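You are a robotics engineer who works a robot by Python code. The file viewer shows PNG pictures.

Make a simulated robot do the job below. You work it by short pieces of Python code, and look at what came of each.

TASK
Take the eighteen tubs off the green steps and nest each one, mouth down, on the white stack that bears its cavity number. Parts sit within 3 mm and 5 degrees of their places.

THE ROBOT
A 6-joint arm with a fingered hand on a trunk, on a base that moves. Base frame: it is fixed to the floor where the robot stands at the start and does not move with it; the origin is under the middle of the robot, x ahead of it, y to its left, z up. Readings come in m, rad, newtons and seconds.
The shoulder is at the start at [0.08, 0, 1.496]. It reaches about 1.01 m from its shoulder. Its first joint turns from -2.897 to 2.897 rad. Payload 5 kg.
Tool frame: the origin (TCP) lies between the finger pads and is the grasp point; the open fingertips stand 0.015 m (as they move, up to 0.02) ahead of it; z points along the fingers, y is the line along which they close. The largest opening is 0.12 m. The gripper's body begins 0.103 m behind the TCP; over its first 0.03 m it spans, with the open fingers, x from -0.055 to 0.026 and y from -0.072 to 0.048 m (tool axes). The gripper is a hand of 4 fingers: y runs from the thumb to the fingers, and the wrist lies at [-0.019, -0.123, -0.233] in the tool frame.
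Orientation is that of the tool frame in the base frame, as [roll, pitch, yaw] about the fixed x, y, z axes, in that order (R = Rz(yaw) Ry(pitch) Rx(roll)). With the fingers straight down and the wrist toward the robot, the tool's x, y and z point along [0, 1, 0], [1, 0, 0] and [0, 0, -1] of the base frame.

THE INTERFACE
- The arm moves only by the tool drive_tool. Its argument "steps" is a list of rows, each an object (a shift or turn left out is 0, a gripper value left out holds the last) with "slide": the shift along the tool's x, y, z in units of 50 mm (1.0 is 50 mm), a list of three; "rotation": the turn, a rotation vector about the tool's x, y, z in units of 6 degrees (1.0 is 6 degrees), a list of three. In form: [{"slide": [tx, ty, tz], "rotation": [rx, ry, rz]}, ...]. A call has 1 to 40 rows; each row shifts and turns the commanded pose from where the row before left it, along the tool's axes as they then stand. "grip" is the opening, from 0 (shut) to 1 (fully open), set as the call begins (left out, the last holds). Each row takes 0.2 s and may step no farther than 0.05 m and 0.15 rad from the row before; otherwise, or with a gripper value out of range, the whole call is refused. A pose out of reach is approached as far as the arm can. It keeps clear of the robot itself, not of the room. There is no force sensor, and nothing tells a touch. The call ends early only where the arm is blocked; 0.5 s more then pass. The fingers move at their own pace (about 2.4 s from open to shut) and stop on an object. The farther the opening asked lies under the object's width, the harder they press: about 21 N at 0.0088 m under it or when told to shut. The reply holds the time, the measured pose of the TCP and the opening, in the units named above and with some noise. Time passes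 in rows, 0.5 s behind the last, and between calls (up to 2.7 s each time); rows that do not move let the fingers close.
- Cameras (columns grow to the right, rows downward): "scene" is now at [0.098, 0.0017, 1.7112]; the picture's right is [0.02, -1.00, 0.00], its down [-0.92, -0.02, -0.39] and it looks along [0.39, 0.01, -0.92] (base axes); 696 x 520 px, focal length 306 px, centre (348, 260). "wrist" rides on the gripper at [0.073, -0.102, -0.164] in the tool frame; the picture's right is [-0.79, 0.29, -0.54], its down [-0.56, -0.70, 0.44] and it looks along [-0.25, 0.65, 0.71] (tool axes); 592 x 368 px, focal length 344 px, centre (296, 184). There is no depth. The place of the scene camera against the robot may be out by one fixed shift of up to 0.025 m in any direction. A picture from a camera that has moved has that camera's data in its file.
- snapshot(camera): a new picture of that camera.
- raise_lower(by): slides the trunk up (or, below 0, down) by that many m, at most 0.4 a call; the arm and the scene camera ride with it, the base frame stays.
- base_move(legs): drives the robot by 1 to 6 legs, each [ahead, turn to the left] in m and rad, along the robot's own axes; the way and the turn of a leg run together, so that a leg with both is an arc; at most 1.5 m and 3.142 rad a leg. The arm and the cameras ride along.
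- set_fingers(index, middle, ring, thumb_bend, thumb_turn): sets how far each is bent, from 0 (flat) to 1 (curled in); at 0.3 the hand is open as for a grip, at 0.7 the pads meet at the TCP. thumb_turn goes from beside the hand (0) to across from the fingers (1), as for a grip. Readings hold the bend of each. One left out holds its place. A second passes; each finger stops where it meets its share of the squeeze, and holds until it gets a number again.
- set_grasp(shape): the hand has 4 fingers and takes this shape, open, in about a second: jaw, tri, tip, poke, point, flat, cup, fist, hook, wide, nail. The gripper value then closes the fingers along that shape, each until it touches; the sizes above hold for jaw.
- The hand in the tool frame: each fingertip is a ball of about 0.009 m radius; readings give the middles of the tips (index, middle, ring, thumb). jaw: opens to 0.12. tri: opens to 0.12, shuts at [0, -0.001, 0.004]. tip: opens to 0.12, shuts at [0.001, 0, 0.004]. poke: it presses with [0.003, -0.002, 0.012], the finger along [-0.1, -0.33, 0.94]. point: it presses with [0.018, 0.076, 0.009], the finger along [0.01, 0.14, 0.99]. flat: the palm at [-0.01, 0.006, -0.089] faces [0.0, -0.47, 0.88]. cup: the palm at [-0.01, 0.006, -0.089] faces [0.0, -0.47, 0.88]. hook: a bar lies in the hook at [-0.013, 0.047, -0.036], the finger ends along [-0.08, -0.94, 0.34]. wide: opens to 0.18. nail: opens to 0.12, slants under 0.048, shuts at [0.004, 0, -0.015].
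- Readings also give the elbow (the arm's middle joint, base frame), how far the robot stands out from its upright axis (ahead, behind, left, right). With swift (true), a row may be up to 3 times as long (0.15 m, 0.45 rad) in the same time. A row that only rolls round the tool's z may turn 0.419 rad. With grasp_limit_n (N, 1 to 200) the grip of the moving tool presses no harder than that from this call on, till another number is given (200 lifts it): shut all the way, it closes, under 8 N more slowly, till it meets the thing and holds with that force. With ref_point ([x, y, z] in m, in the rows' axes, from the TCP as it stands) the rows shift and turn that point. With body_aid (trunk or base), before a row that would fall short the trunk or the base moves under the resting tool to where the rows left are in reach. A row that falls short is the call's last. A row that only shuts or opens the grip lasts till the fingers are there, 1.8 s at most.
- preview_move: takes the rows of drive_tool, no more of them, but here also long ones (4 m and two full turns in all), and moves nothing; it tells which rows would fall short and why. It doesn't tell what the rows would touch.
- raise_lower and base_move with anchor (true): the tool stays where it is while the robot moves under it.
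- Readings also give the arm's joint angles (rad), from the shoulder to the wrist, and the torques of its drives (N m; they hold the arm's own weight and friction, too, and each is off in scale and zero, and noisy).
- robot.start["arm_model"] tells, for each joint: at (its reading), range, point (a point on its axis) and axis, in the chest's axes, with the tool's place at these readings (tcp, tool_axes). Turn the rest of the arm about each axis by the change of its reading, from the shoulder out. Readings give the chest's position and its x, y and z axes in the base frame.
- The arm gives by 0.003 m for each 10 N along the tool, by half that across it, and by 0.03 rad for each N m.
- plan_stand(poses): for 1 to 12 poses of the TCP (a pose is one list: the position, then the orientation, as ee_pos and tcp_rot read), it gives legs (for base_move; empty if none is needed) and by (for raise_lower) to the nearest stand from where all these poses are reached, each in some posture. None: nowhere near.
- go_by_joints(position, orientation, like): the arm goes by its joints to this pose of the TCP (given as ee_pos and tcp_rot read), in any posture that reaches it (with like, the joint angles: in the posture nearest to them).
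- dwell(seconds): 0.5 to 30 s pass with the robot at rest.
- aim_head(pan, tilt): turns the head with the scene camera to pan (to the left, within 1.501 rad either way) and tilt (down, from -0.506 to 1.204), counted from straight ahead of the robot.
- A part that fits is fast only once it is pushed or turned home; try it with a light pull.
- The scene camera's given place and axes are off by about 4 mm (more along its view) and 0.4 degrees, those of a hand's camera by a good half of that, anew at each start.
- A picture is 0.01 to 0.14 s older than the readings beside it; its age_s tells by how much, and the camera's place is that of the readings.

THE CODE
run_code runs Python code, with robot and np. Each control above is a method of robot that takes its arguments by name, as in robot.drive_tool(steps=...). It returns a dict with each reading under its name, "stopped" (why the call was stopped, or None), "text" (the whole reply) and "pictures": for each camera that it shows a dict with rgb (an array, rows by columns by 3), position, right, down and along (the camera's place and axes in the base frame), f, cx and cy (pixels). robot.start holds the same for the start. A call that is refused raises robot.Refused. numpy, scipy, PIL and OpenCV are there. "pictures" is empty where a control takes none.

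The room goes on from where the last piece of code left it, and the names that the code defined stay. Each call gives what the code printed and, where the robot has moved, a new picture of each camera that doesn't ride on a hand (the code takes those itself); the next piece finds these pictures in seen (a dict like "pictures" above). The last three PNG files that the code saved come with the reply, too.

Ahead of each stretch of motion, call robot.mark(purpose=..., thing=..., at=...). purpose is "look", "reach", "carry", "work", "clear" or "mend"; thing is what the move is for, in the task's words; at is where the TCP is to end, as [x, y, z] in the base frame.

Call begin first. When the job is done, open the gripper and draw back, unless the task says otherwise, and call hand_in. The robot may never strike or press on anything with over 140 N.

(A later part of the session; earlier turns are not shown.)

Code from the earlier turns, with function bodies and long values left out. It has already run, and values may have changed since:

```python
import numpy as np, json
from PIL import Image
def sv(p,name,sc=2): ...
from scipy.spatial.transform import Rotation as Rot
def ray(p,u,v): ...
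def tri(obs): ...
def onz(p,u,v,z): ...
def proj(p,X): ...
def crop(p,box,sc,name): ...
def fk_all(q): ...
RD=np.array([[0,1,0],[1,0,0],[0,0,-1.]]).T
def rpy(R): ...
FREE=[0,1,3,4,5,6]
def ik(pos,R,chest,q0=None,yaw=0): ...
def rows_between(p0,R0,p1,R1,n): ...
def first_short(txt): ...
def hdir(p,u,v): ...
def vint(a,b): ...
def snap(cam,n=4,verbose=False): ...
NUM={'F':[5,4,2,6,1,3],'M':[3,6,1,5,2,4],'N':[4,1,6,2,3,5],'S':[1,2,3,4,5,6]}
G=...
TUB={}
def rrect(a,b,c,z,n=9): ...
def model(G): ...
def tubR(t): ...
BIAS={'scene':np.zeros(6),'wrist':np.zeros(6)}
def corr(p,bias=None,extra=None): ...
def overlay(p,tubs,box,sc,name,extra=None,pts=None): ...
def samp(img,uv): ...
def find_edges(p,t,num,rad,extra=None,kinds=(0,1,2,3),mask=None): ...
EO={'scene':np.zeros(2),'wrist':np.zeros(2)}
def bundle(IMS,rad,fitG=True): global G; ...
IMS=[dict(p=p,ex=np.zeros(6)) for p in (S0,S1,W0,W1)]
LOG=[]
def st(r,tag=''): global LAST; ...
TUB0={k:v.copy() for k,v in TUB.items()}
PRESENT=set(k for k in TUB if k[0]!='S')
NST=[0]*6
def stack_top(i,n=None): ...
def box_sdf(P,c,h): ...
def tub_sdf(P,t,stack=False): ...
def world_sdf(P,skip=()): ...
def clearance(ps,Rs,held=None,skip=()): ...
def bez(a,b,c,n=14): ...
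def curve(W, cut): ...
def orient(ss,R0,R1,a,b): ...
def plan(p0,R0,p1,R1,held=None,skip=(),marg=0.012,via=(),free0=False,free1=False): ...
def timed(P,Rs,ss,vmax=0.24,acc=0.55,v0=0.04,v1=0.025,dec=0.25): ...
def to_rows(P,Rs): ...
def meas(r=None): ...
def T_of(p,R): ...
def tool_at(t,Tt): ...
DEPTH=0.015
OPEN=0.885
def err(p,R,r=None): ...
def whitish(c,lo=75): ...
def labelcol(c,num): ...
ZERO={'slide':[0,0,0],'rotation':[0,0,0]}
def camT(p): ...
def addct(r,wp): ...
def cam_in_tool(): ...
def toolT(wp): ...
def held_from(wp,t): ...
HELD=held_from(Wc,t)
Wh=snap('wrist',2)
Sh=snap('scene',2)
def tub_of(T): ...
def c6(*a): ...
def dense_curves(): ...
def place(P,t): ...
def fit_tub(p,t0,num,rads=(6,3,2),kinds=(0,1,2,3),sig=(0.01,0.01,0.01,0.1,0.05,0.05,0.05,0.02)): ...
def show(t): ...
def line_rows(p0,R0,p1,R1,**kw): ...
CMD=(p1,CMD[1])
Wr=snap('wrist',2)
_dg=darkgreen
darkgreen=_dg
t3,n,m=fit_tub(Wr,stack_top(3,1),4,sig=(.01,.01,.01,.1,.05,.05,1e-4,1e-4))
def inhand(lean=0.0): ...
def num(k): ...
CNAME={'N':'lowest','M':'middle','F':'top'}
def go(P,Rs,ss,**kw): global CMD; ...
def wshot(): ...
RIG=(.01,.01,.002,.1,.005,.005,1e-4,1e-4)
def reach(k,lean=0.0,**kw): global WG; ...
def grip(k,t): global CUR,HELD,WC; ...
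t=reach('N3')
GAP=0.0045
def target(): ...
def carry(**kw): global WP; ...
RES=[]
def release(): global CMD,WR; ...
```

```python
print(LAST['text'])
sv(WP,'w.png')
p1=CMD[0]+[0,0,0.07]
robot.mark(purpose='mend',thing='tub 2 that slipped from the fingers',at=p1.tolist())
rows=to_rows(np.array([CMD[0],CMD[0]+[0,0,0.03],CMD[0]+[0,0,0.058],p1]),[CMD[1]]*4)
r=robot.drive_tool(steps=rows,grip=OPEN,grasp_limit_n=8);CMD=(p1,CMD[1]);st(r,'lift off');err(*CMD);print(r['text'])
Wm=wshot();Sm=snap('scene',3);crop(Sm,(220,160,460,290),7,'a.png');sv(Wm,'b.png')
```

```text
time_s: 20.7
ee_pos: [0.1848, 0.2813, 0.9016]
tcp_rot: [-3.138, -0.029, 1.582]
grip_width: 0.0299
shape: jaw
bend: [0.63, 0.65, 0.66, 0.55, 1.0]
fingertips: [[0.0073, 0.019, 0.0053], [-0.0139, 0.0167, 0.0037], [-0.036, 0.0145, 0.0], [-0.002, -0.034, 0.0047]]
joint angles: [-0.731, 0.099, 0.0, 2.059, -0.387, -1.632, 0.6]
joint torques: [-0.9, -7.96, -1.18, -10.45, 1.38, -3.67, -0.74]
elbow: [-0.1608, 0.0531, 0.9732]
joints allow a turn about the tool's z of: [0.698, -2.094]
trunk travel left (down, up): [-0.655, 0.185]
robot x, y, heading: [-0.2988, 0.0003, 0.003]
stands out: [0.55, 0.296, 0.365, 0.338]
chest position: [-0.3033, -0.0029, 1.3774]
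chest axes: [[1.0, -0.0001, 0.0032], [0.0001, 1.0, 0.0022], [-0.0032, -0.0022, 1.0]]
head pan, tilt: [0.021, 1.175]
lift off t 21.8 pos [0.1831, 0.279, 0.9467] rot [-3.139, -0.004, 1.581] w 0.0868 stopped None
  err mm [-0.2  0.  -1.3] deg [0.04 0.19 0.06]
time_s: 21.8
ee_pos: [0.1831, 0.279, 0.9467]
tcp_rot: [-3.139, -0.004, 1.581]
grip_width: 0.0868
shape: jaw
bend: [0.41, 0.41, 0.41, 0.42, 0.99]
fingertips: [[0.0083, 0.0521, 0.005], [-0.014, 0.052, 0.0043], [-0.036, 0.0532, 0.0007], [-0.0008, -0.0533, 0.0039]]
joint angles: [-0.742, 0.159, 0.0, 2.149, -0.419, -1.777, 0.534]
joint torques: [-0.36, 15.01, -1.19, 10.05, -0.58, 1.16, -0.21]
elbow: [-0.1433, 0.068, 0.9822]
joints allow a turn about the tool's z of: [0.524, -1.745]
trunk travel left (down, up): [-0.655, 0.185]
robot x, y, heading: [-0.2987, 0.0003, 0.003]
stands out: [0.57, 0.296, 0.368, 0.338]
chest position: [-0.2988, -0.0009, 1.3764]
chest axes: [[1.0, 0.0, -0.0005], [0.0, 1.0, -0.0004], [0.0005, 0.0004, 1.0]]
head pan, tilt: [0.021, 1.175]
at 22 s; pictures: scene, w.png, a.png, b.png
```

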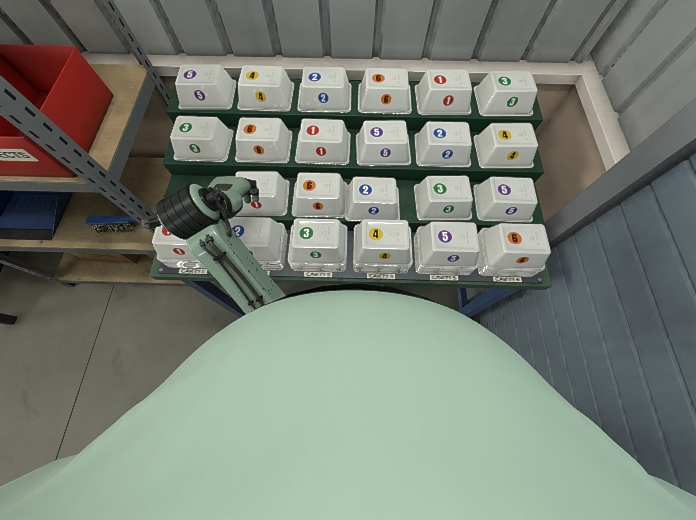

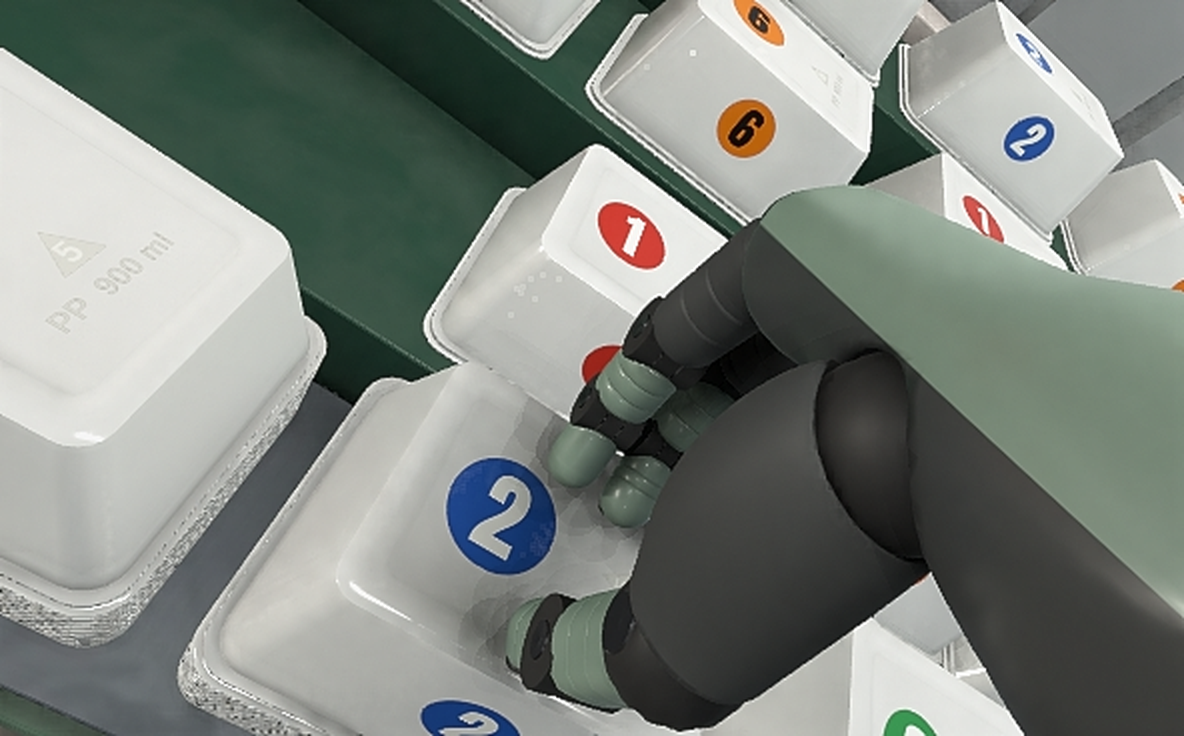

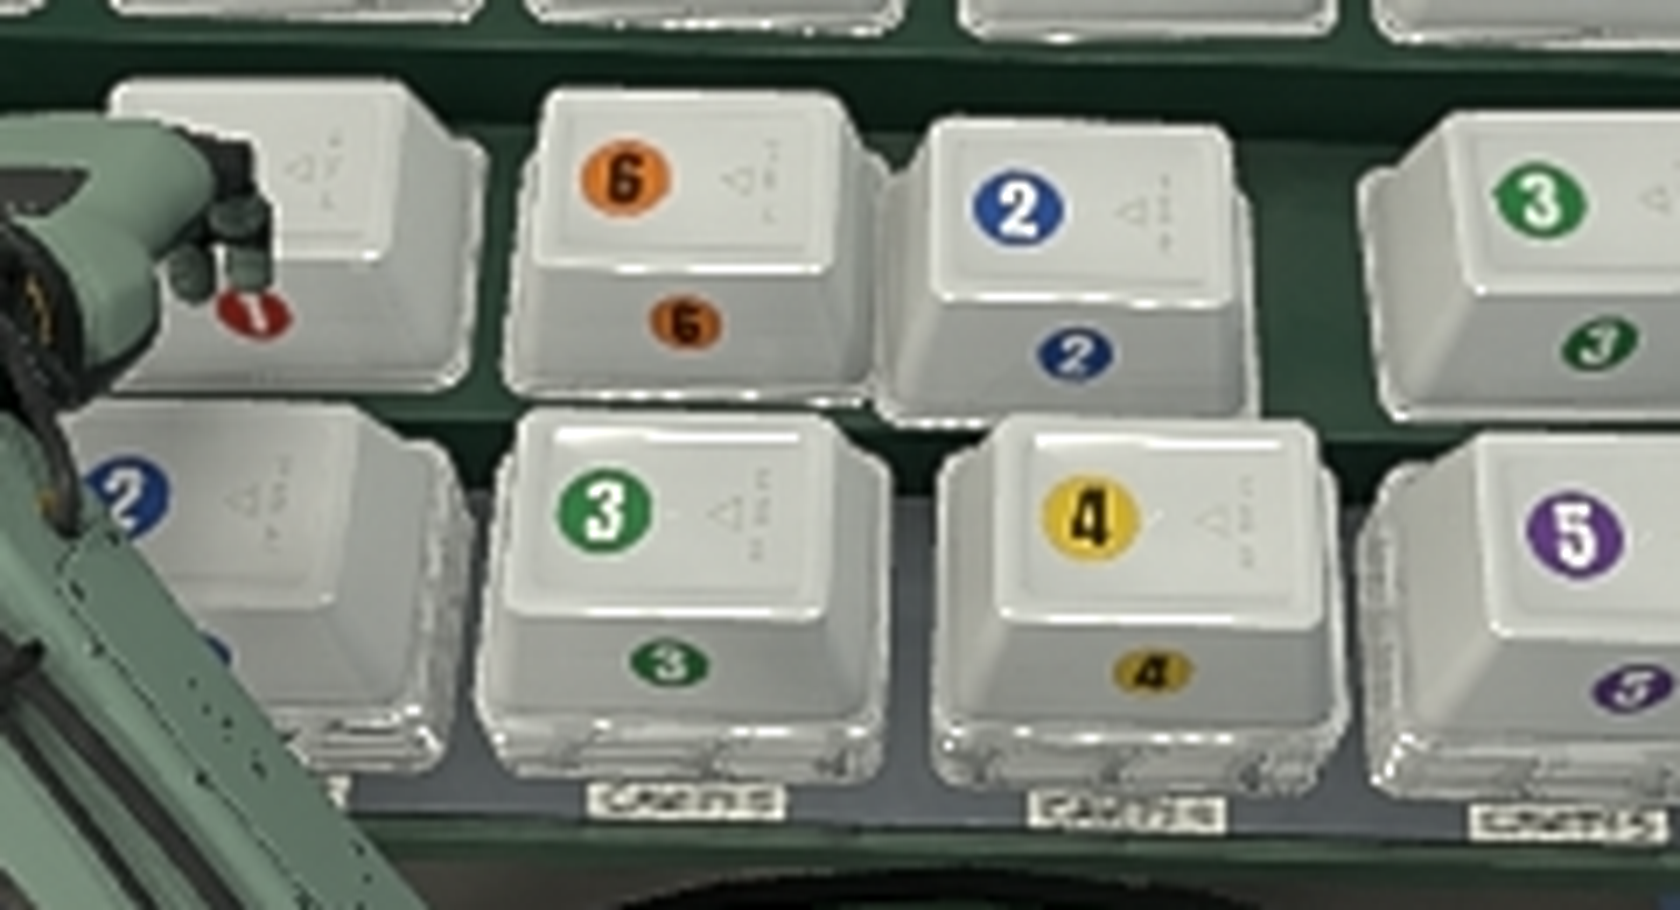

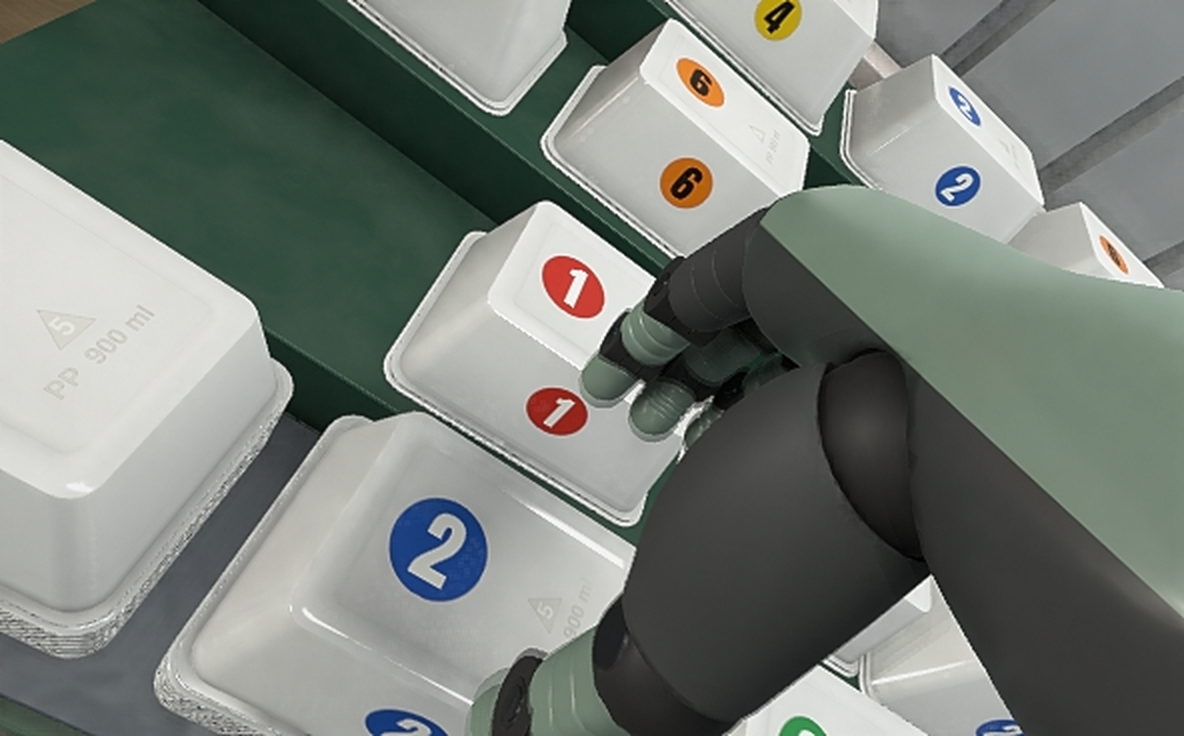

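```python
def fit_scene(p,keys_t,free=False):
    out={}
    for k,(t0,nm) in keys_t.items():
        t,n,m=fit_tub(p,t0,nm,rads=(2.5,1.8,1.5),sig=(.01,.01,.003 if free else .0002,.1,.03 if free else .001,.03 if free else .001,1e-4,1e-4));out[k]=t
        print(k,show(t[:6]),'d',((t[:3]-t0[:3])*1000).round(1),n,m)
    return out
qm=corr(Sm);X=onz(qm,220+1018/7,160+208/7,0.8845);print(X)
tN=np.array([X[0],X[1]-0.025,0.8845,-0.01])
o=fit_scene(Sm,{'N3':(tN,2)},True);o2=fit_scene(Sm,{'N3':(tN,2),'N2':(TUB['N2'],6),'N4':(TUB['N4'],3),'M3':(TUB['M3'],5),'M2':(TUB['M2'],1)})
for k,t0,nm in (('S1',stack_top(1),2),('N1',TUB['N1'],1)):
    t,n,m=fit_tub(Wm,t0,nm,sig=(.01,.01,.01,.1,.05,.05,.02,.02));print(k,show(t),((t[:3]-t0[:3])*1000).round(1),n,m)
overlay(Sm,[o['N3'],o2['N2']],(280,160,420,230),12,'a.png');crop(Wm,(380,270,592,368),8,'b.png')
```

```text
[ 0.3169 -0.0338  0.8845]
N3 [ 0.3164 -0.0588  0.8844] yaw/roll/pitch [0.3 1.4 0.1] scale [] d [-0.5 -0.  -0.1] [14 15 14 15] 0.08
N3 [ 0.3164 -0.0581  0.8845] yaw/roll/pitch [0. 0. 0.] scale [] d [-0.5  0.7 -0. ] [15 15 14 16] 0.15
N2 [0.327  0.0976 0.8844] yaw/roll/pitch [ 0.4 -0.  -0. ] scale [] d [-0.2  3.2 -0. ] [20 20 14 20] 0.11
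N4 [ 0.3274 -0.2658  0.8843] yaw/roll/pitch [2.2 0.  0. ] scale [] d [ 0.2 -0.1 -0. ] [16 13 21 23] 0.1
M3 [ 0.4772 -0.0868  0.9341] yaw/roll/pitch [ 2.6 -0.   0. ] scale [] d [ 0.1 -0.  -0. ] [15 14 16 30] 0.1
M2 [0.477  0.0932 0.9341] yaw/roll/pitch [-0.9 -0.  -0. ] scale [] d [-0.1 -0.1  0. ] [16 16 16 30] 0.12
S1 [0.1795 0.2752 0.8826] yaw/roll/pitch [0.1 0.1 0.4] scale [1.006 1.009] [ 0.9  0.8 -1.7] [20  9 11 10] 0.1
N1 [0.3289 0.2743 0.8825] yaw/roll/pitch [1.7 0.2 0.2] scale [1.011 1.003] [ 1.8  1.6 -1.8] [20 20  9 23] 0.11
at 22 s; pictures: a.png, b.png
```

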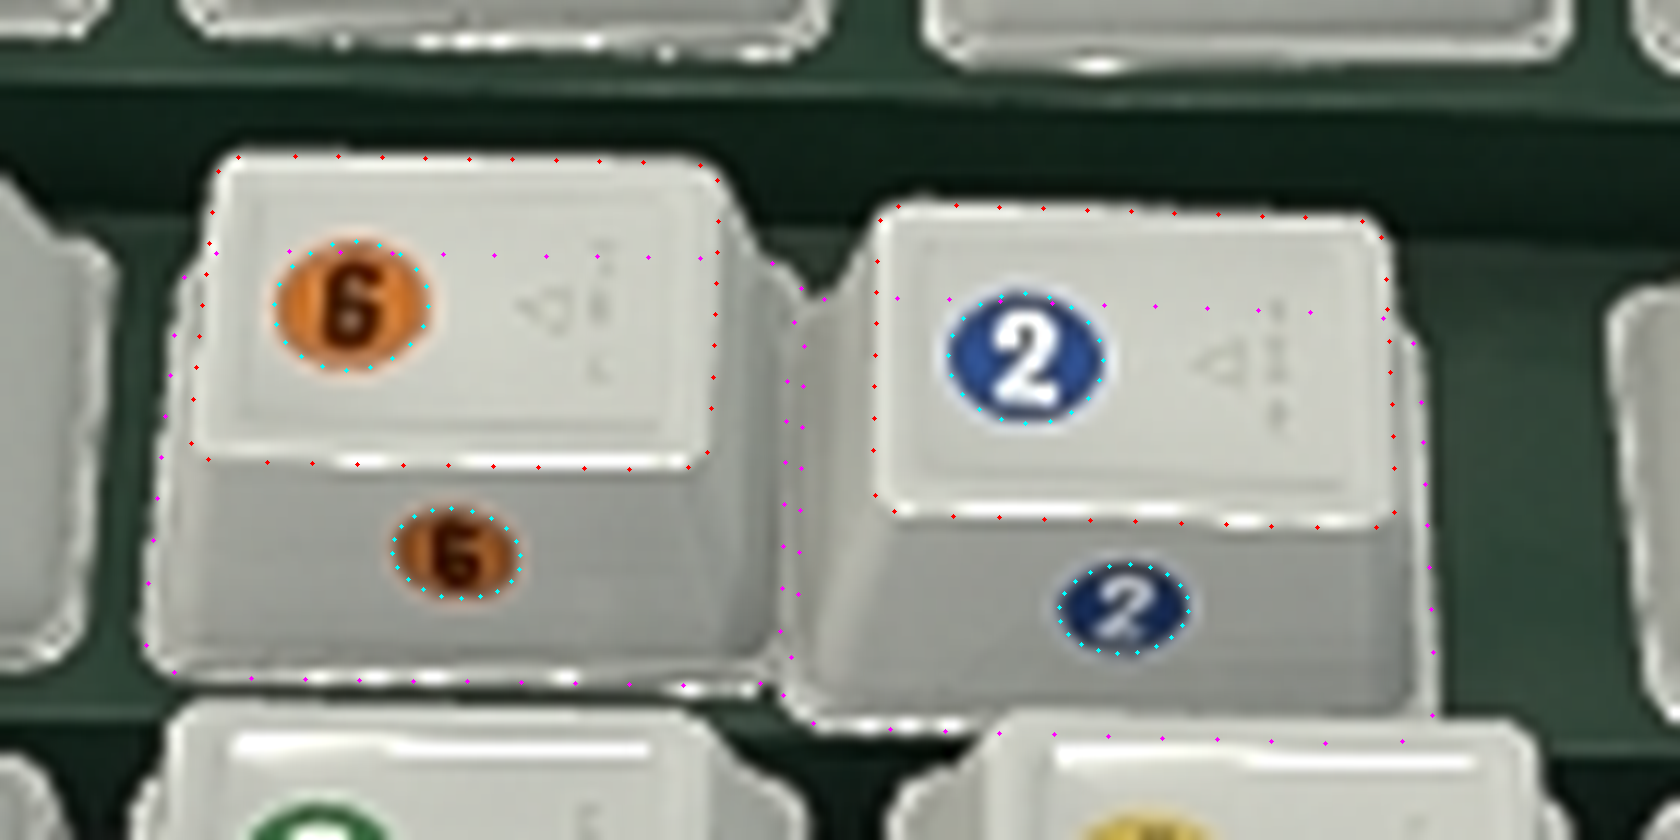

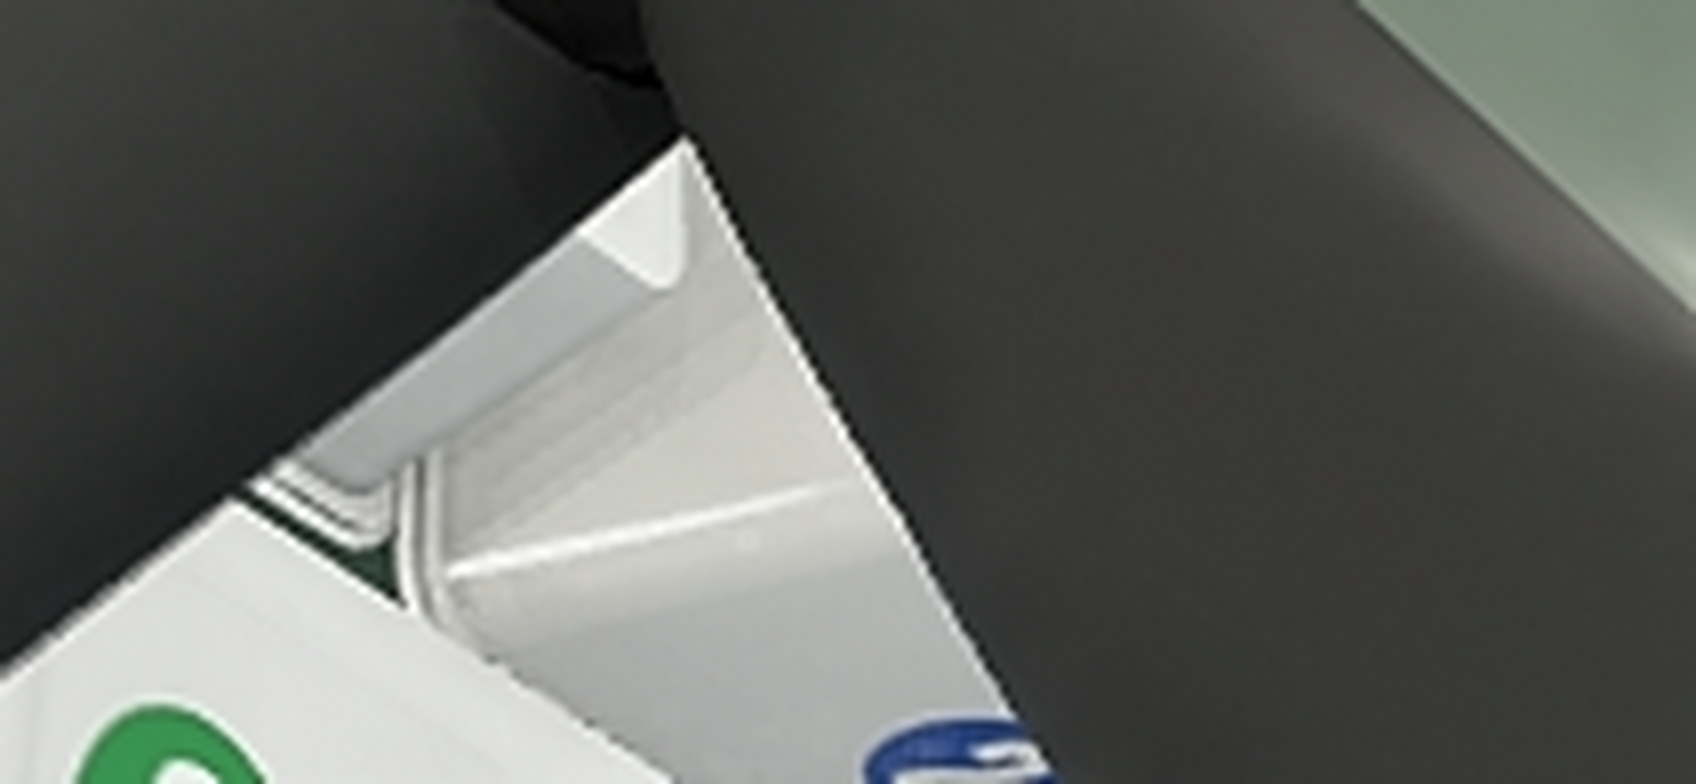

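```python
TUB['N3']=np.array([0.3164,-0.0588,0.8855,0.003]);TUB['N2']=o2['N2'][:4].copy();PRESENT.add('N3');DEPTH=0.019
def reach(k,lean=0.0,purpose='reach',**kw):
    global WG
    pg,Rg=tool_at(TUB[k],inhand(lean));P,Rs,ss=plan(CMD[0],CMD[1],pg,Rg,**kw)
    robot.mark(purpose=purpose,thing='tub %d on the %s green step'%(num(k),CNAME[k[0]]),at=pg.tolist())
    r,n=go(P,Rs,ss,grip=OPEN,grasp_limit_n=8);st(r,'reach %s (%d rows)'%(k,n));e=err(*CMD)
    assert r['stopped'] is None and np.abs(e[0]).max()<5
    WG=wshot();t,n,m=fit_tub(WG,TUB[k],num(k),sig=(.01,.01,.002,.1,.02,.02,1e-4,1e-4));print('  seen',show(t[:6]),'off map',((t[:3]-TUB[k][:3])*1000).round(1),n,m)
    assert m<0.6 and np.abs(t[:2]-TUB[k][:2]).max()<0.005
    return t
def grip(k,t,hold=2,F=8):
    global HELD,WC,CUR
    CUR=k;c=num(k)-1
    robot.mark(purpose='carry',thing='tub %d to the stack of cavity %d'%(c+1,c+1),at=(stack_top(c,NST[c]+1)[:3]+[0.004,0.004,-DEPTH]).tolist())
    r=robot.drive_tool(steps=[ZERO]*(1+hold),grip=0.0,grasp_limit_n=F);st(r,'close');print('  ',r['fingertips'])
    WC=wshot();t0=t.copy();t0[0]-=0.003;t0[6]=0.97;t2,n,m=fit_tub(WC,t0,num(k),sig=(.01,.01,.001,.1,.02,.02,.03,.002))
    HELD=held_from(WC,t2);print('  held',show(t2),n,m,'| in hand',show(tub_of(T_of([0,0,0],RD)@HELD)))
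    assert m<0.6 and 0.084<r['grip_width']<0.101
    PRESENT.discard(k)
t=reach('N3',purpose='mend',free0=False);grip('N3',t)
overlay(WC,[np.r_[tub_of(toolT(WC)@HELD),0.96,1]],(0,0,592,368),2,'w.png')
```

```text
reach N3 (12 rows) t 24.8 pos [0.3187, -0.0541, 0.8651] rot [3.141, -0.001, 1.575] w 0.1083 stopped None
  err mm [ 0.8  0.7 -1.4] deg [ 0.06 -0.03  0.07]
  seen [ 0.3167 -0.0602  0.8863] yaw/roll/pitch [ 0.4  1.6 -0. ] scale [] off map [ 0.3 -1.4  0.8] [20  6  7 12] 0.16
close t 26.3 pos [0.3185, -0.0539, 0.8656] rot [3.139, -0.001, 1.575] w 0.0963 stopped None
   [[0.0083, 0.0554, 0.0066], [-0.0137, 0.0561, 0.0041], [-0.0359, 0.0535, 0.0001], [0.0014, -0.057, 0.0047]]
  held [ 0.3158 -0.0597  0.8875] yaw/roll/pitch [-0.5  1.5  0.1] scale [0.968 1.   ] [20  6  9 11] 0.19 | in hand [-0.0031 -0.0044  0.0214] yaw/roll/pitch [-0.7  1.5  0.2] scale []
at 26 s; pictures: scene, w.png
```

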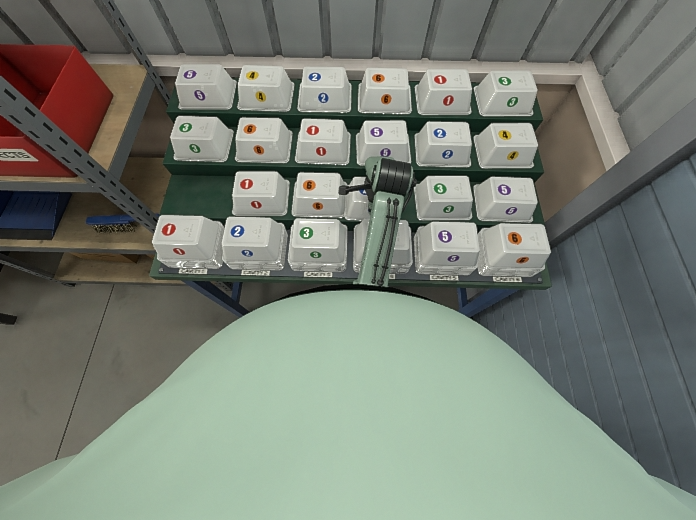

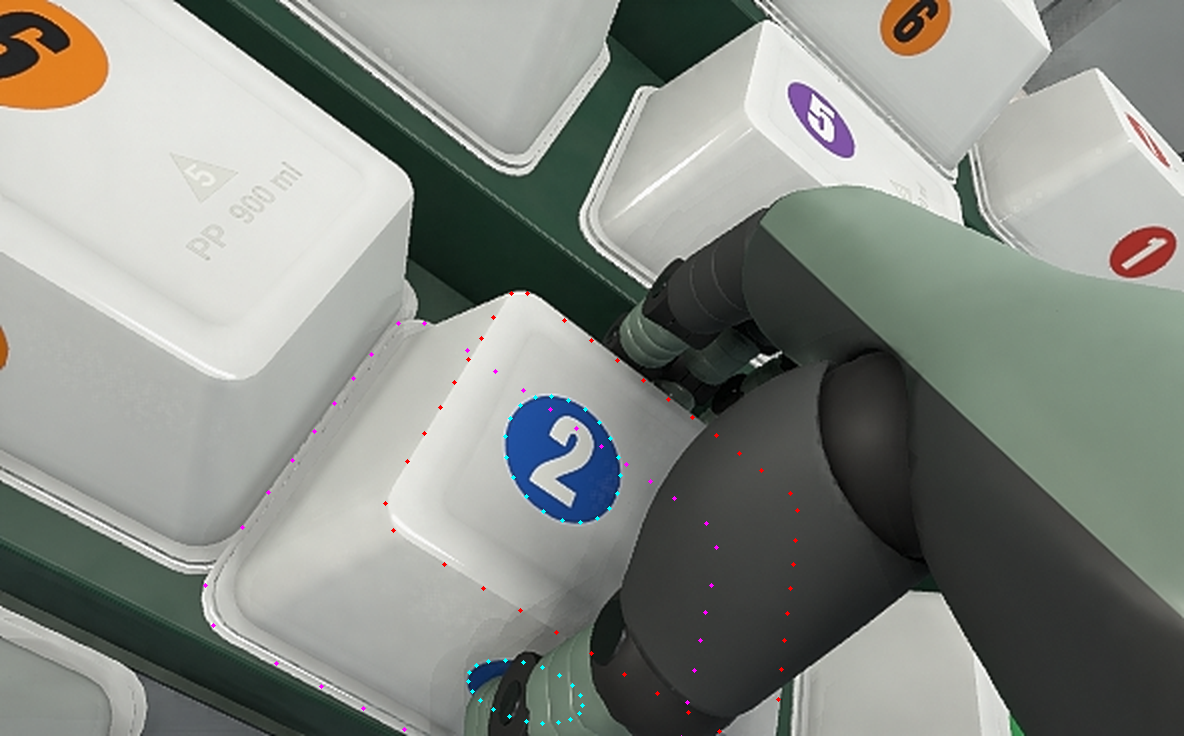

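```python
UP=0.030
def carry(**kw):
    global WP,HELD
    tg,(ps,Rp)=target();P,Rs,ss=plan(CMD[0],CMD[1],ps,Rp,held=HELD,**kw)
    k=np.nonzero(P[:,2]>=ps[2]+UP)[0][-1]+1
    r,n=go(P[:k],Rs[:k],ss[:k]);st(r,'carry %s (%d rows)'%(CUR,n));e=err(*CMD)
    assert r['stopped'] is None and 0.082<r['grip_width']<0.1
    WP=wshot();tp=tub_of(toolT(WP)@HELD);t,n,m=fit_tub(WP,np.r_[tp,0.95,1],num(CUR),sig=(.01,.01,.003,.1,.03,.03,.03,.002))
    d=t[:3]-tg[:3];HELD=held_from(WP,t);print('  over stack',show(t),'off target',(d*1000).round(1),n,m,'| in hand',show(tub_of(T_of([0,0,0],RD)@HELD)))
    assert m<0.6 and n[0]>12 and np.abs(d[:2]).max()<0.005 and 0.02<d[2]<0.04
    return t,tg
def seat(t,tg,F=4):
    global CMD,WS
    # bring the middle of the tub's wall onto the stack's axis
    mid=t[:3]+tubR(t)@[0,0,-0.03];d=np.r_[tg[:2]-mid[:2],tg[2]-0.001-t[2]];d[:2]=np.clip(d[:2],-0.004,0.004);p1=CMD[0]+d
    rows=line_rows(CMD[0],CMD[1],p1,CMD[1],vmax=0.06,dec=0.1,v1=0.015)
    r=robot.drive_tool(steps=rows,grip=0.0,grasp_limit_n=F);CMD=(p1,CMD[1]);st(r,'seat (%d rows)'%len(rows));e=err(*CMD)
    WS=wshot();tp=tub_of(toolT(WS)@HELD);t,n,m=fit_tub(WS,np.r_[tp,0.97,1],num(CUR),sig=(.01,.01,.003,.1,.03,.03,.03,.002))
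    d=t[:3]-tg[:3];print('  in nest',show(t),'off target',(d*1000).round(1),n,m)
    assert r['stopped'] is None and m<0.6 and np.abs(d[:2]).max()<0.004 and -0.008<d[2]<0.006
t,tg=carry();seat(t,tg);release()
overlay(WR,[RES[-1][3]],(0,0,592,368),2,'w.png')
```

```text
carry N3 (14 rows) t 29.6 pos [0.1821, 0.2794, 0.9019] rot [3.14, 0.026, 1.58] w 0.0944 stopped None
  err mm [ 0.4  1.1 -2.8] deg [-0.    0.08 -0.25]
  over stack [0.1785 0.2748 0.9243] yaw/roll/pitch [-0.1  0.1 -0.2] scale [0.947 1.   ] off target [-0.1  0.4 30.5] [20  6  2  8] 0.09 | in hand [-0.0033 -0.0049  0.0213] yaw/roll/pitch [-0.8  1.6 -0.1] scale []
seat (4 rows) t 30.9 pos [0.1825, 0.2778, 0.8715] rot [3.14, 0.026, 1.582] w 0.0905 stopped None
  err mm [ 0.8 -0.1 -1.7] deg [-0.    0.08 -0.14]
  in nest [0.1775 0.2735 0.8906] yaw/roll/pitch [ 0.2  0.1 -0. ] scale [0.988 1.   ] off target [-1.1 -0.9 -3.2] [20  6  3 12] 0.11
open t 31.6 pos [0.1814, 0.2775, 0.8727] rot [3.14, 0.026, 1.58] w 0.0938 stopped None
  seated [0.1791 0.2746 0.8889] yaw/roll/pitch [0.2 0.4 0.1] scale [] off nest [ 0.5  0.2 -0.4] [20  8  3  9] 0.14
Traceback (most recent call last):
  File "code30", line 22, in <module>
    t,tg=carry();seat(t,tg);release()
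                            ~~~~~~~^^
  File "code26", line 21, in release
    assert m<0.6 and np.abs(d).max()<0.003 and np.abs(t[3:6]).max()<0.03 and r['grip_width']>0.1
           ^^^^^^^^^^^^^^^^^^^^^^^^^^^^^^^^^^^^^^^^^^^^^^^^^^^^^^^^^^^^^^^^^^^^^^^^^^^^^^^^^^^^^
AssertionError
at 32 s; pictures: scene
```

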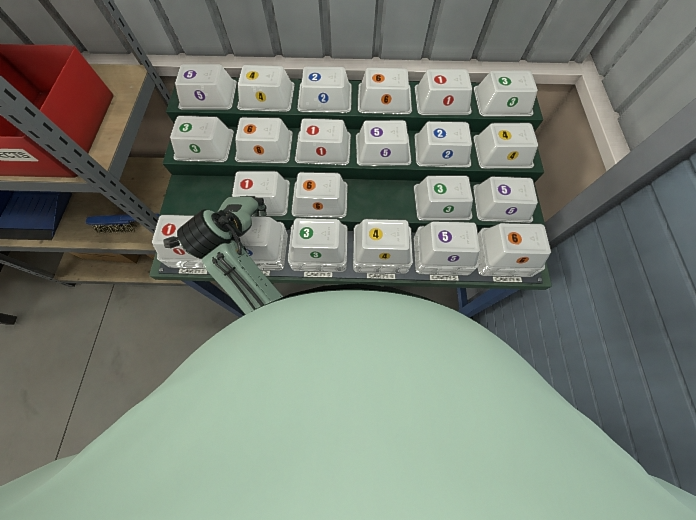

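```python
for tag,r in LOG[-14:]: print(tag,r['time_s'],r['grip_width'],r['bend'],np.array(r['fingertips'])[:,1])
t,n,m=fit_tub(WR,stack_top(1),2,sig=(.01,.01,.003,.1,.03,.03,.03,.002));print(show(t),n,m)
a=np.concatenate([x['rgb'][120:368,60:400] for x in (WP,WS)],1);b=np.concatenate([x['rgb'][120:368,60:400] for x in (WR,Wr)],1)
Image.fromarray(np.concatenate([a,b],0)).resize((680*3,496*3),Image.LANCZOS).save('a.png')
```

```text
reach N0 6.1 0.1062 [0.35, 0.35, 0.34, 0.34, 0.98] [ 0.0623  0.0621  0.0628 -0.0632]
close 7.2 0.0935 [0.41, 0.4, 0.42, 0.37, 0.98] [ 0.0537  0.0543  0.0518 -0.0587]
carry N0 11.1 0.0879 [0.42, 0.42, 0.43, 0.4, 0.99] [ 0.0508  0.0522  0.05   -0.0564]
lower N0 12.6 0.0904 [0.42, 0.41, 0.43, 0.38, 0.99] [ 0.0508  0.0522  0.05   -0.057 ]
open 14.0 0.1068 [0.35, 0.35, 0.35, 0.34, 0.98] [ 0.0616  0.0621  0.0627 -0.0636]
reach N3 (9 rows) 16.1 0.1066 [0.35, 0.35, 0.35, 0.35, 0.98] [ 0.0616  0.0621  0.0627 -0.0626]
close 17.2 0.0952 [0.4, 0.39, 0.42, 0.37, 0.98] [ 0.053   0.0555  0.052  -0.059 ]
carry N3 (15 rows) 20.7 0.0299 [0.63, 0.65, 0.66, 0.55, 1.0] [ 0.019   0.0167  0.0145 -0.034 ]
lift off 21.8 0.0868 [0.41, 0.41, 0.41, 0.42, 0.99] [ 0.0521  0.052   0.0532 -0.0533]
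reach N3 (12 rows) 24.8 0.1083 [0.34, 0.35, 0.35, 0.34, 0.98] [ 0.062   0.0611  0.0621 -0.0631]
close 26.3 0.0963 [0.39, 0.4, 0.41, 0.37, 0.98] [ 0.0554  0.0561  0.0535 -0.057 ]
carry N3 (14 rows) 29.6 0.0944 [0.4, 0.4, 0.42, 0.37, 0.99] [ 0.0542  0.053   0.0521 -0.056 ]
seat (4 rows) 30.9 0.0905 [0.4, 0.41, 0.42, 0.39, 0.99] [ 0.0538  0.053   0.0519 -0.056 ]
open 31.6 0.0938 [0.39, 0.4, 0.41, 0.38, 0.99] [ 0.055   0.0538  0.053  -0.0585]
[0.1787 0.2747 0.8892] yaw/roll/pitch [0.1 0.3 0.1] scale [0.994 1.   ] [20  8  2  9] 0.09
at 32 s; pictures: none, as the robot has not moved
```

```python
CMD=(CMD[0]+np.array([0.0004,0.0003,-0.0013]),CMD[1]);DEPTH=0.020;GAP=0.005;PITCH=0.0048
def carry1(**kw):
    global WP
    tg,(ps,Rp)=target();P,Rs,ss=plan(CMD[0],CMD[1],ps,Rp,held=HELD,**kw)
    r,n=go(P,Rs,ss);st(r,'carry %s (%d rows)'%(CUR,n));e=err(*CMD);print('   torques',r['joint torques'])
    assert r['stopped'] is None and 0.082<r['grip_width']<0.1
    WP=wshot();tp=tub_of(toolT(WP)@HELD);t,n,m=fit_tub(WP,np.r_[tp,0.95,1],num(CUR),sig=(.01,.01,.003,.1,.03,.03,.03,.002))
    d=t[:3]-tg[:3];print('  in nest',show(t),'off target',(d*1000).round(1),n,m,'| in hand',show(tub_of(T_of([0,0,0],RD)@held_from(WP,t))))
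    assert m<0.6 and n[0]>12 and np.abs(d[:2]).max()<0.004 and -0.008<d[2]<0.006
def release():
    global CMD,WR
    c=num(CUR)-1;p1=CMD[0]+[0,0,0.001]
    robot.mark(purpose='clear',thing='tub %d on the stack of cavity %d'%(c+1,c+1),at=p1.tolist())
    r=robot.drive_tool(steps=to_rows(np.array([CMD[0],p1]),[CMD[1],CMD[1]]),grip=OPEN);CMD=(p1,CMD[1]);st(r,'open')
    NST[c]+=1;WR=wshot();tg=stack_top(c);t,n,m=fit_tub(WR,tg,c+1,sig=(.01,.01,.005,.1,.05,.05,.02,1e-3))
    d=t[:3]-tg[:3];print('  seated',show(t),'off nest',(d*1000).round(1),n,m);RES.append((CUR,c,NST[c],t))
    assert m<0.6 and np.abs(d).max()<0.003 and np.abs(t[3:6]).max()<0.03 and t[6]>0.985
t=reach('N1');grip('N1',t)
assert fit_tub(WC,np.r_[tub_of(toolT(WC)@HELD),0.97,1],1,sig=(.01,.01,.001,.1,.02,.02,.03,.002))[0][6]<0.982
carry1();release()
overlay(WR,[RES[-1][3]],(0,0,592,368),2,'w.png')
```

```text
reach N1 (9 rows) t 34.2 pos [0.3287, 0.2747, 0.8648] rot [3.137, 0.0, 1.599] w 0.1058 stopped None
  err mm [ 0.2 -2.1  0.5] deg [ 0.01 -0.26 -0.03]
  seen [0.327  0.2724 0.8849] yaw/roll/pitch [ 1.5 -0.   0.1] scale [] off map [-0.1 -0.3  0.6] [20  8  8 14] 0.14
close t 35.6 pos [0.3288, 0.2762, 0.8653] rot [-3.141, 0.0, 1.6] w 0.0939 stopped None
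   [[0.0081, 0.0543, 0.0049], [-0.0142, 0.0547, 0.0056], [-0.036, 0.0531, 0.0001], [-0.0003, -0.0558, 0.0041]]
  held [0.3255 0.2731 0.8846] yaw/roll/pitch [1.  0.  0.2] scale [0.968 1.   ] [20  6  7 14] 0.11 | in hand [-0.0029 -0.0036  0.0198] yaw/roll/pitch [-0.7  0.  -0. ] scale []
carry N1 (12 rows) t 38.3 pos [0.1824, 0.4567, 0.8731] rot [3.141, 0.001, 1.585] w 0.095 stopped None
  err mm [ 1.  -1.1 -1.2] deg [-0.04 -0.07  0.1 ]
   torques [-0.62, 20.26, -1.47, 10.83, -0.89, 0.76, -0.05]
  in nest [0.1776 0.454  0.8935] yaw/roll/pitch [0.2 0.5 0. ] scale [0.967 1.   ] off target [-1.  -0.2 -0.6] [20  6  8  9] 0.2 | in hand [-0.004  -0.0035  0.0201] yaw/roll/pitch [-0.6  0.5  0.1] scale []
open t 39.8 pos [0.1827, 0.4566, 0.8751] rot [3.141, 0.001, 1.585] w 0.1063 stopped None
  seated [0.1785 0.4535 0.8893] yaw/roll/pitch [0.1 0.1 0.2] scale [0.999 1.   ] off nest [-0.1 -0.7  0.2] [20  8  7 11] 0.13
at 40 s; pictures: scene, w.png
```

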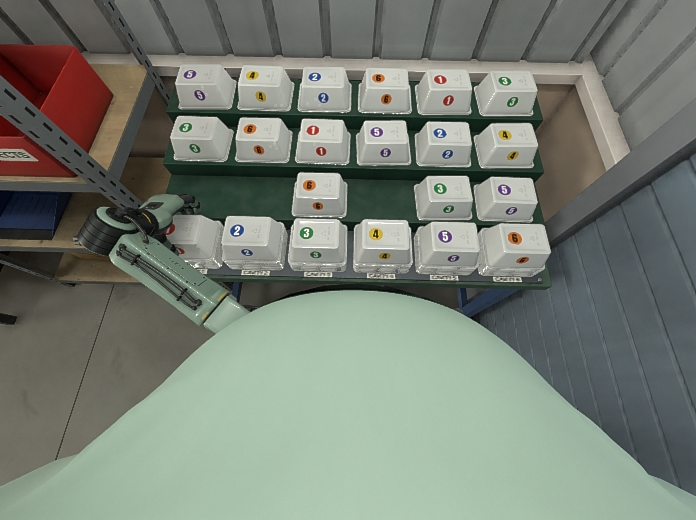

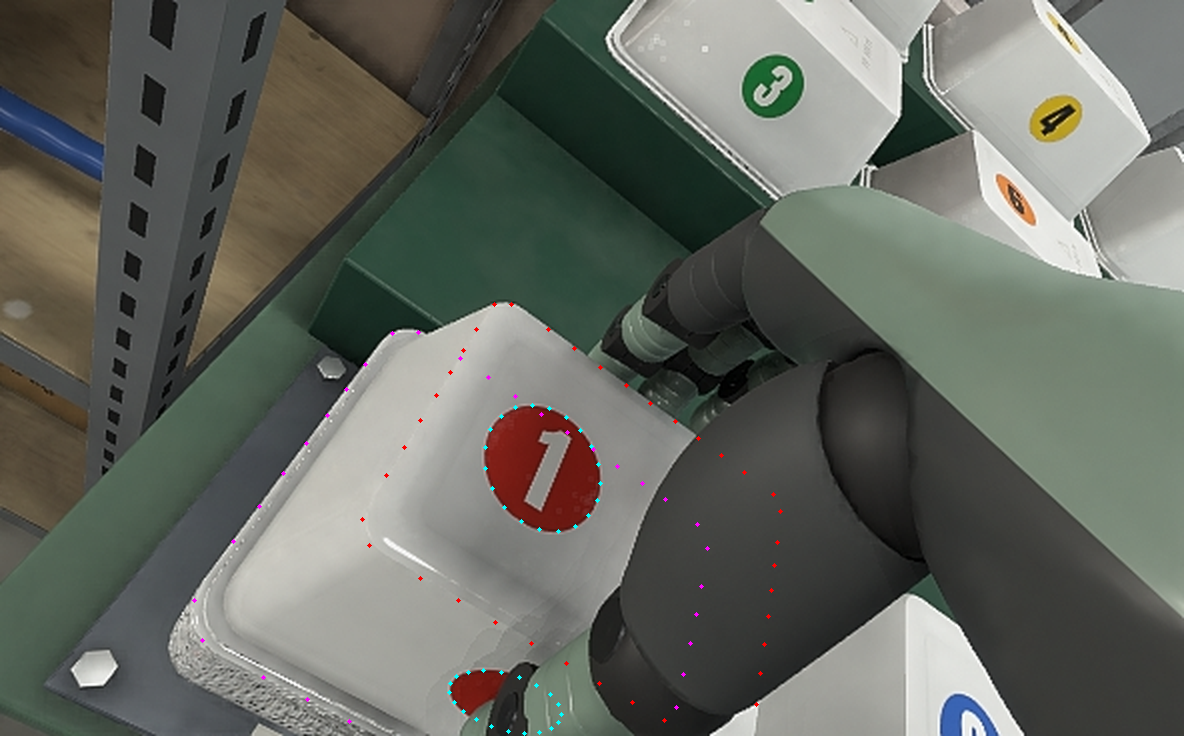

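```python
def inhand(lean=0.0):
    # keep the mean fingertip depth the same when the hand leans
    return T_of([0.0015,0.004+(0.004 if lean<0 else 0),-DEPTH+0.009*np.sin(lean)],Rot.from_euler('x',lean).as_matrix()@RD)
CH=np.array([-0.2995,-0.0005,1.3762])
def qinfo(p,R,ch,q0=None):
    w=p+R@[-0.019,-0.123,-0.233]-ch-[0.08,0,0];a=np.arctan2(w[1],w[0])
    q,e=ik(p,R,ch,[-a,0.2,0,1.7,-0.5*a,-1.4,0.8*a]);_,pts=fk_all(q)
    return 'q %s err %.4f elbow %s'%(q[FREE].round(2),e,pts[3].round(2))
for k,leans in (('M0',(0,10,15,20)),('M5',(0,-10,-15,-20))):
    c=num(k)-1
    for L in leans:
        H=inhand(np.radians(L));p,R=tool_at(TUB[k],H);ps,Rs_=tool_at(stack_top(c,2),H)
        print(k,L,'pick',qinfo(p,R,CH));print('    place',qinfo(ps,Rs_,CH),'| hover',qinfo(ps+[0,0,0.085],Rs_,CH))
```

```text
M0 0 pick q [-0.65  1.17  0.21 -0.5  -0.89  0.89] err 0.0073 elbow [ 0.39  0.24 -0.12]
    place q [-0.28 -0.16  2.26 -0.17 -1.48  0.24] err 0.0000 elbow [ 0.06 -0.01 -0.41] | hover q [-0.28 -0.02  2.42 -0.17 -1.77  0.19] err 0.0000 elbow [ 0.11  0.01 -0.41]
M0 10 pick q [-0.61  0.99  0.58 -0.3  -0.96  0.78] err 0.0000 elbow [ 0.38  0.21 -0.19]
    place q [-0.14 -0.18  2.26  0.05 -1.42  0.21] err 0.0000 elbow [ 0.04 -0.01 -0.41] | hover q [-0.14 -0.05  2.43  0.05 -1.71  0.23] err 0.0000 elbow [ 0.1   0.   -0.41]
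M0 15 pick q [-0.59  0.92  0.69 -0.21 -0.95  0.75] err 0.0000 elbow [ 0.37  0.19 -0.21]
    place q [-0.07 -0.19  2.26  0.17 -1.39  0.19] err 0.0000 elbow [ 0.04 -0.   -0.41] | hover q [-0.07 -0.07  2.43  0.16 -1.68  0.24] err 0.0000 elbow [ 0.09  0.   -0.41]
M0 20 pick q [-0.56  0.87  0.77 -0.12 -0.93  0.73] err 0.0000 elbow [ 0.36  0.18 -0.23]
    place q [-0.   -0.2   2.24  0.28 -1.37  0.16] err 0.0000 elbow [ 0.04 -0.   -0.41] | hover q [-0.   -0.08  2.42  0.27 -1.65  0.24] err 0.0000 elbow [ 0.08 -0.   -0.41]
M5 0 pick q [ 0.68  1.17  0.21  0.52 -0.89 -0.94] err 0.0195 elbow [ 0.38 -0.24 -0.12]
    place q [ 0.35 -0.14  2.24  0.21 -1.49 -0.3 ] err 0.0000 elbow [ 0.06  0.01 -0.41] | hover q [ 0.35 -0.01  2.4   0.21 -1.77 -0.24] err 0.0000 elbow [ 0.11 -0.01 -0.41]
M5 -10 pick q [ 0.63  1.08  0.38  0.35 -0.88 -0.87] err 0.0000 elbow [ 0.39 -0.22 -0.16]
    place q [ 0.2  -0.17  2.27 -0.02 -1.43 -0.26] err 0.0000 elbow [ 0.05  0.01 -0.41] | hover q [ 0.2  -0.04  2.43 -0.02 -1.73 -0.27] err 0.0000 elbow [ 0.1  -0.   -0.41]
M5 -15 pick q [ 0.61  0.98  0.59  0.25 -0.92 -0.82] err 0.0000 elbow [ 0.38 -0.21 -0.19]
    place q [ 0.13 -0.18  2.27 -0.13 -1.4  -0.24] err 0.0000 elbow [ 0.04  0.   -0.41] | hover q [ 0.13 -0.06  2.43 -0.13 -1.7  -0.28] err 0.0000 elbow [ 0.1  -0.   -0.41]
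M5 -20 pick q [ 0.59  0.92  0.7   0.16 -0.91 -0.79] err 0.0000 elbow [ 0.37 -0.19 -0.22]
    place q [ 0.05 -0.19  2.26 -0.25 -1.38 -0.21] err 0.0000 elbow [ 0.04  0.   -0.41] | hover q [ 0.05 -0.07  2.43 -0.24 -1.67 -0.28] err 0.0000 elbow [ 0.09 -0.   -0.41]
at 40 s; pictures: none, as the robot has not moved
```

```python
t=reach('M0',np.radians(13));grip('M0',t)
overlay(WC,[np.r_[tub_of(toolT(WC)@HELD),0.968,1]],(0,0,592,368),2,'w.png')
```

```text
reach M0 (12 rows) t 42.7 pos [0.48, 0.4576, 0.9186] rot [3.132, -0.226, 1.561] w 0.1057 stopped None
  err mm [1.3 0.1 2.5] deg [-0.06 -0.53  0.1 ]
  seen [0.4763 0.4545 0.9351] yaw/roll/pitch [-0.6  0.1  0.1] scale [] off map [-0.8  1.   1.1] [20  7  6 12] 0.08
close t 44.2 pos [0.4781, 0.4572, 0.9155] rot [3.141, -0.225, 1.558] w 0.0943 stopped None
   [[0.0086, 0.0547, 0.005], [-0.0142, 0.0549, 0.0055], [-0.036, 0.0539, 0.0003], [0.0005, -0.0549, 0.0038]]
  held [0.4761 0.4543 0.9337] yaw/roll/pitch [-2.5 -0.   0. ] scale [0.972 0.999] [20  5  6 13] 0.09 | in hand [-0.0027  0.0011  0.0187] yaw/roll/pitch [ -1.8 -12.8  -0.3] scale []
at 44 s; pictures: scene, w.png
```

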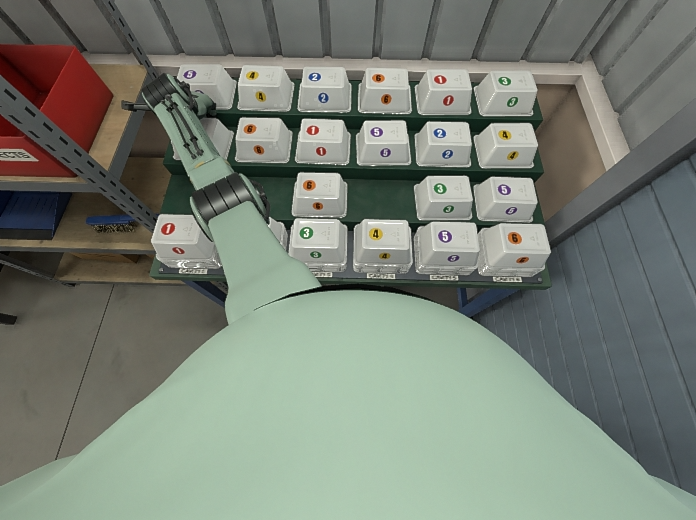

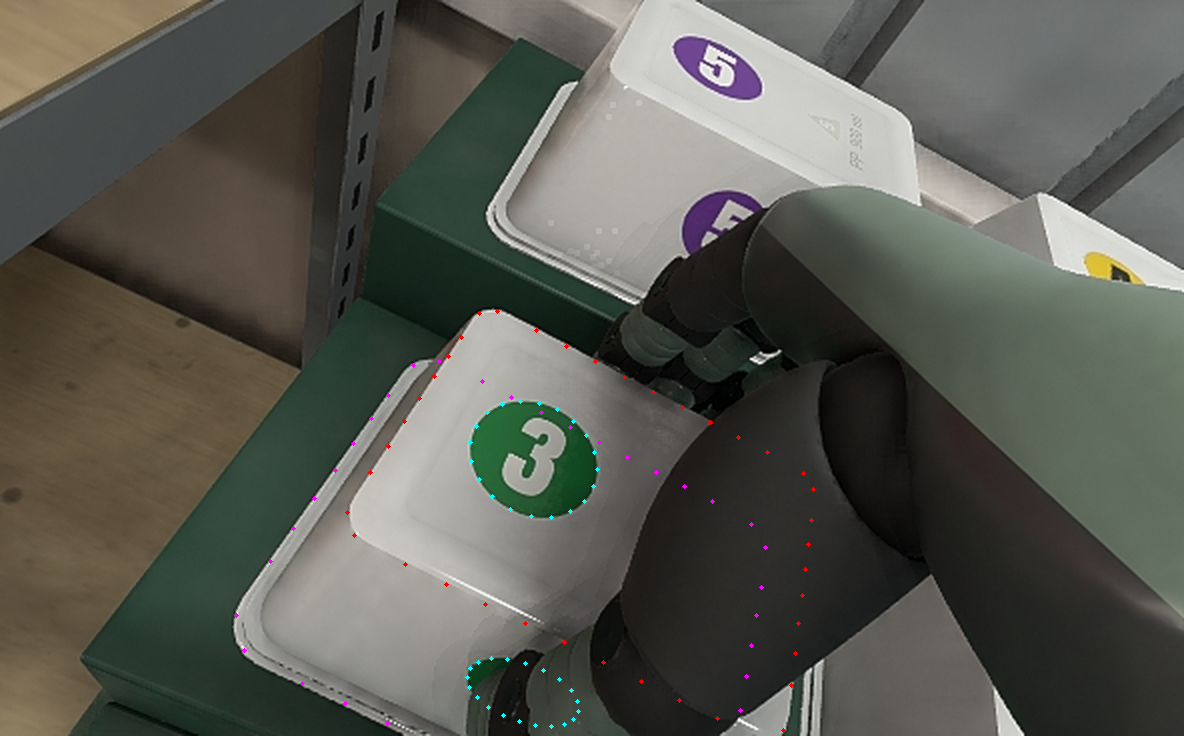

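```python
t,tg=carry();seat(t,tg,F=8);release()
overlay(WR,[RES[-1][3]],(0,0,592,368),2,'w.png')
```

```text
carry M0 (16 rows) t 47.8 pos [0.1817, 0.097, 0.9086] rot [3.14, -0.225, 1.602] w 0.0883 stopped None
  err mm [ 0.5 -0.7  0.7] deg [ 0.04  0.03 -0.04]
  over stack [0.1797 0.0931 0.9257] yaw/roll/pitch [-0.   0.4  0.7] scale [0.938 1.   ] off target [ 1.1 -1.5 31.6] [20  6  3  6] 0.1 | in hand [-0.0023  0.0006  0.0185] yaw/roll/pitch [ -1.9 -12.5   0.2] scale []
seat (4 rows) t 48.9 pos [0.1818, 0.0979, 0.8774] rot [3.139, -0.225, 1.602] w 0.086 stopped None
  err mm [ 1.3 -1.1  2.1] deg [ 0.04 -0.03 -0.05]
  in nest [0.1795 0.0944 0.8947] yaw/roll/pitch [0.1 0.  0. ] scale [0.971 1.   ] off target [ 0.9 -0.2  0.6] [20  6  4 10] 0.11
open t 49.6 pos [0.1809, 0.0978, 0.8766] rot [3.139, -0.225, 1.602] w 0.0879 stopped None
  seated [0.1786 0.0949 0.8914] yaw/roll/pitch [ 0.   0.1 -0.2] scale [0.983 1.   ] off nest [0.  0.3 2.3] [20  6  3  9] 0.08
Traceback (most recent call last):
  File "code35", line 2, in <module>
    t,tg=carry();seat(t,tg,F=8);release()
                                ~~~~~~~^^
  File "code32", line 18, in release
    assert m<0.6 and np.abs(d).max()<0.003 and np.abs(t[3:6]).max()<0.03 and t[6]>0.985
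           ^^^^^^^^^^^^^^^^^^^^^^^^^^^^^^^^^^^^^^^^^^^^^^^^^^^^^^^^^^^^^^^^^^^^^^^^^^^^
AssertionError
at 50 s; pictures: scene
```

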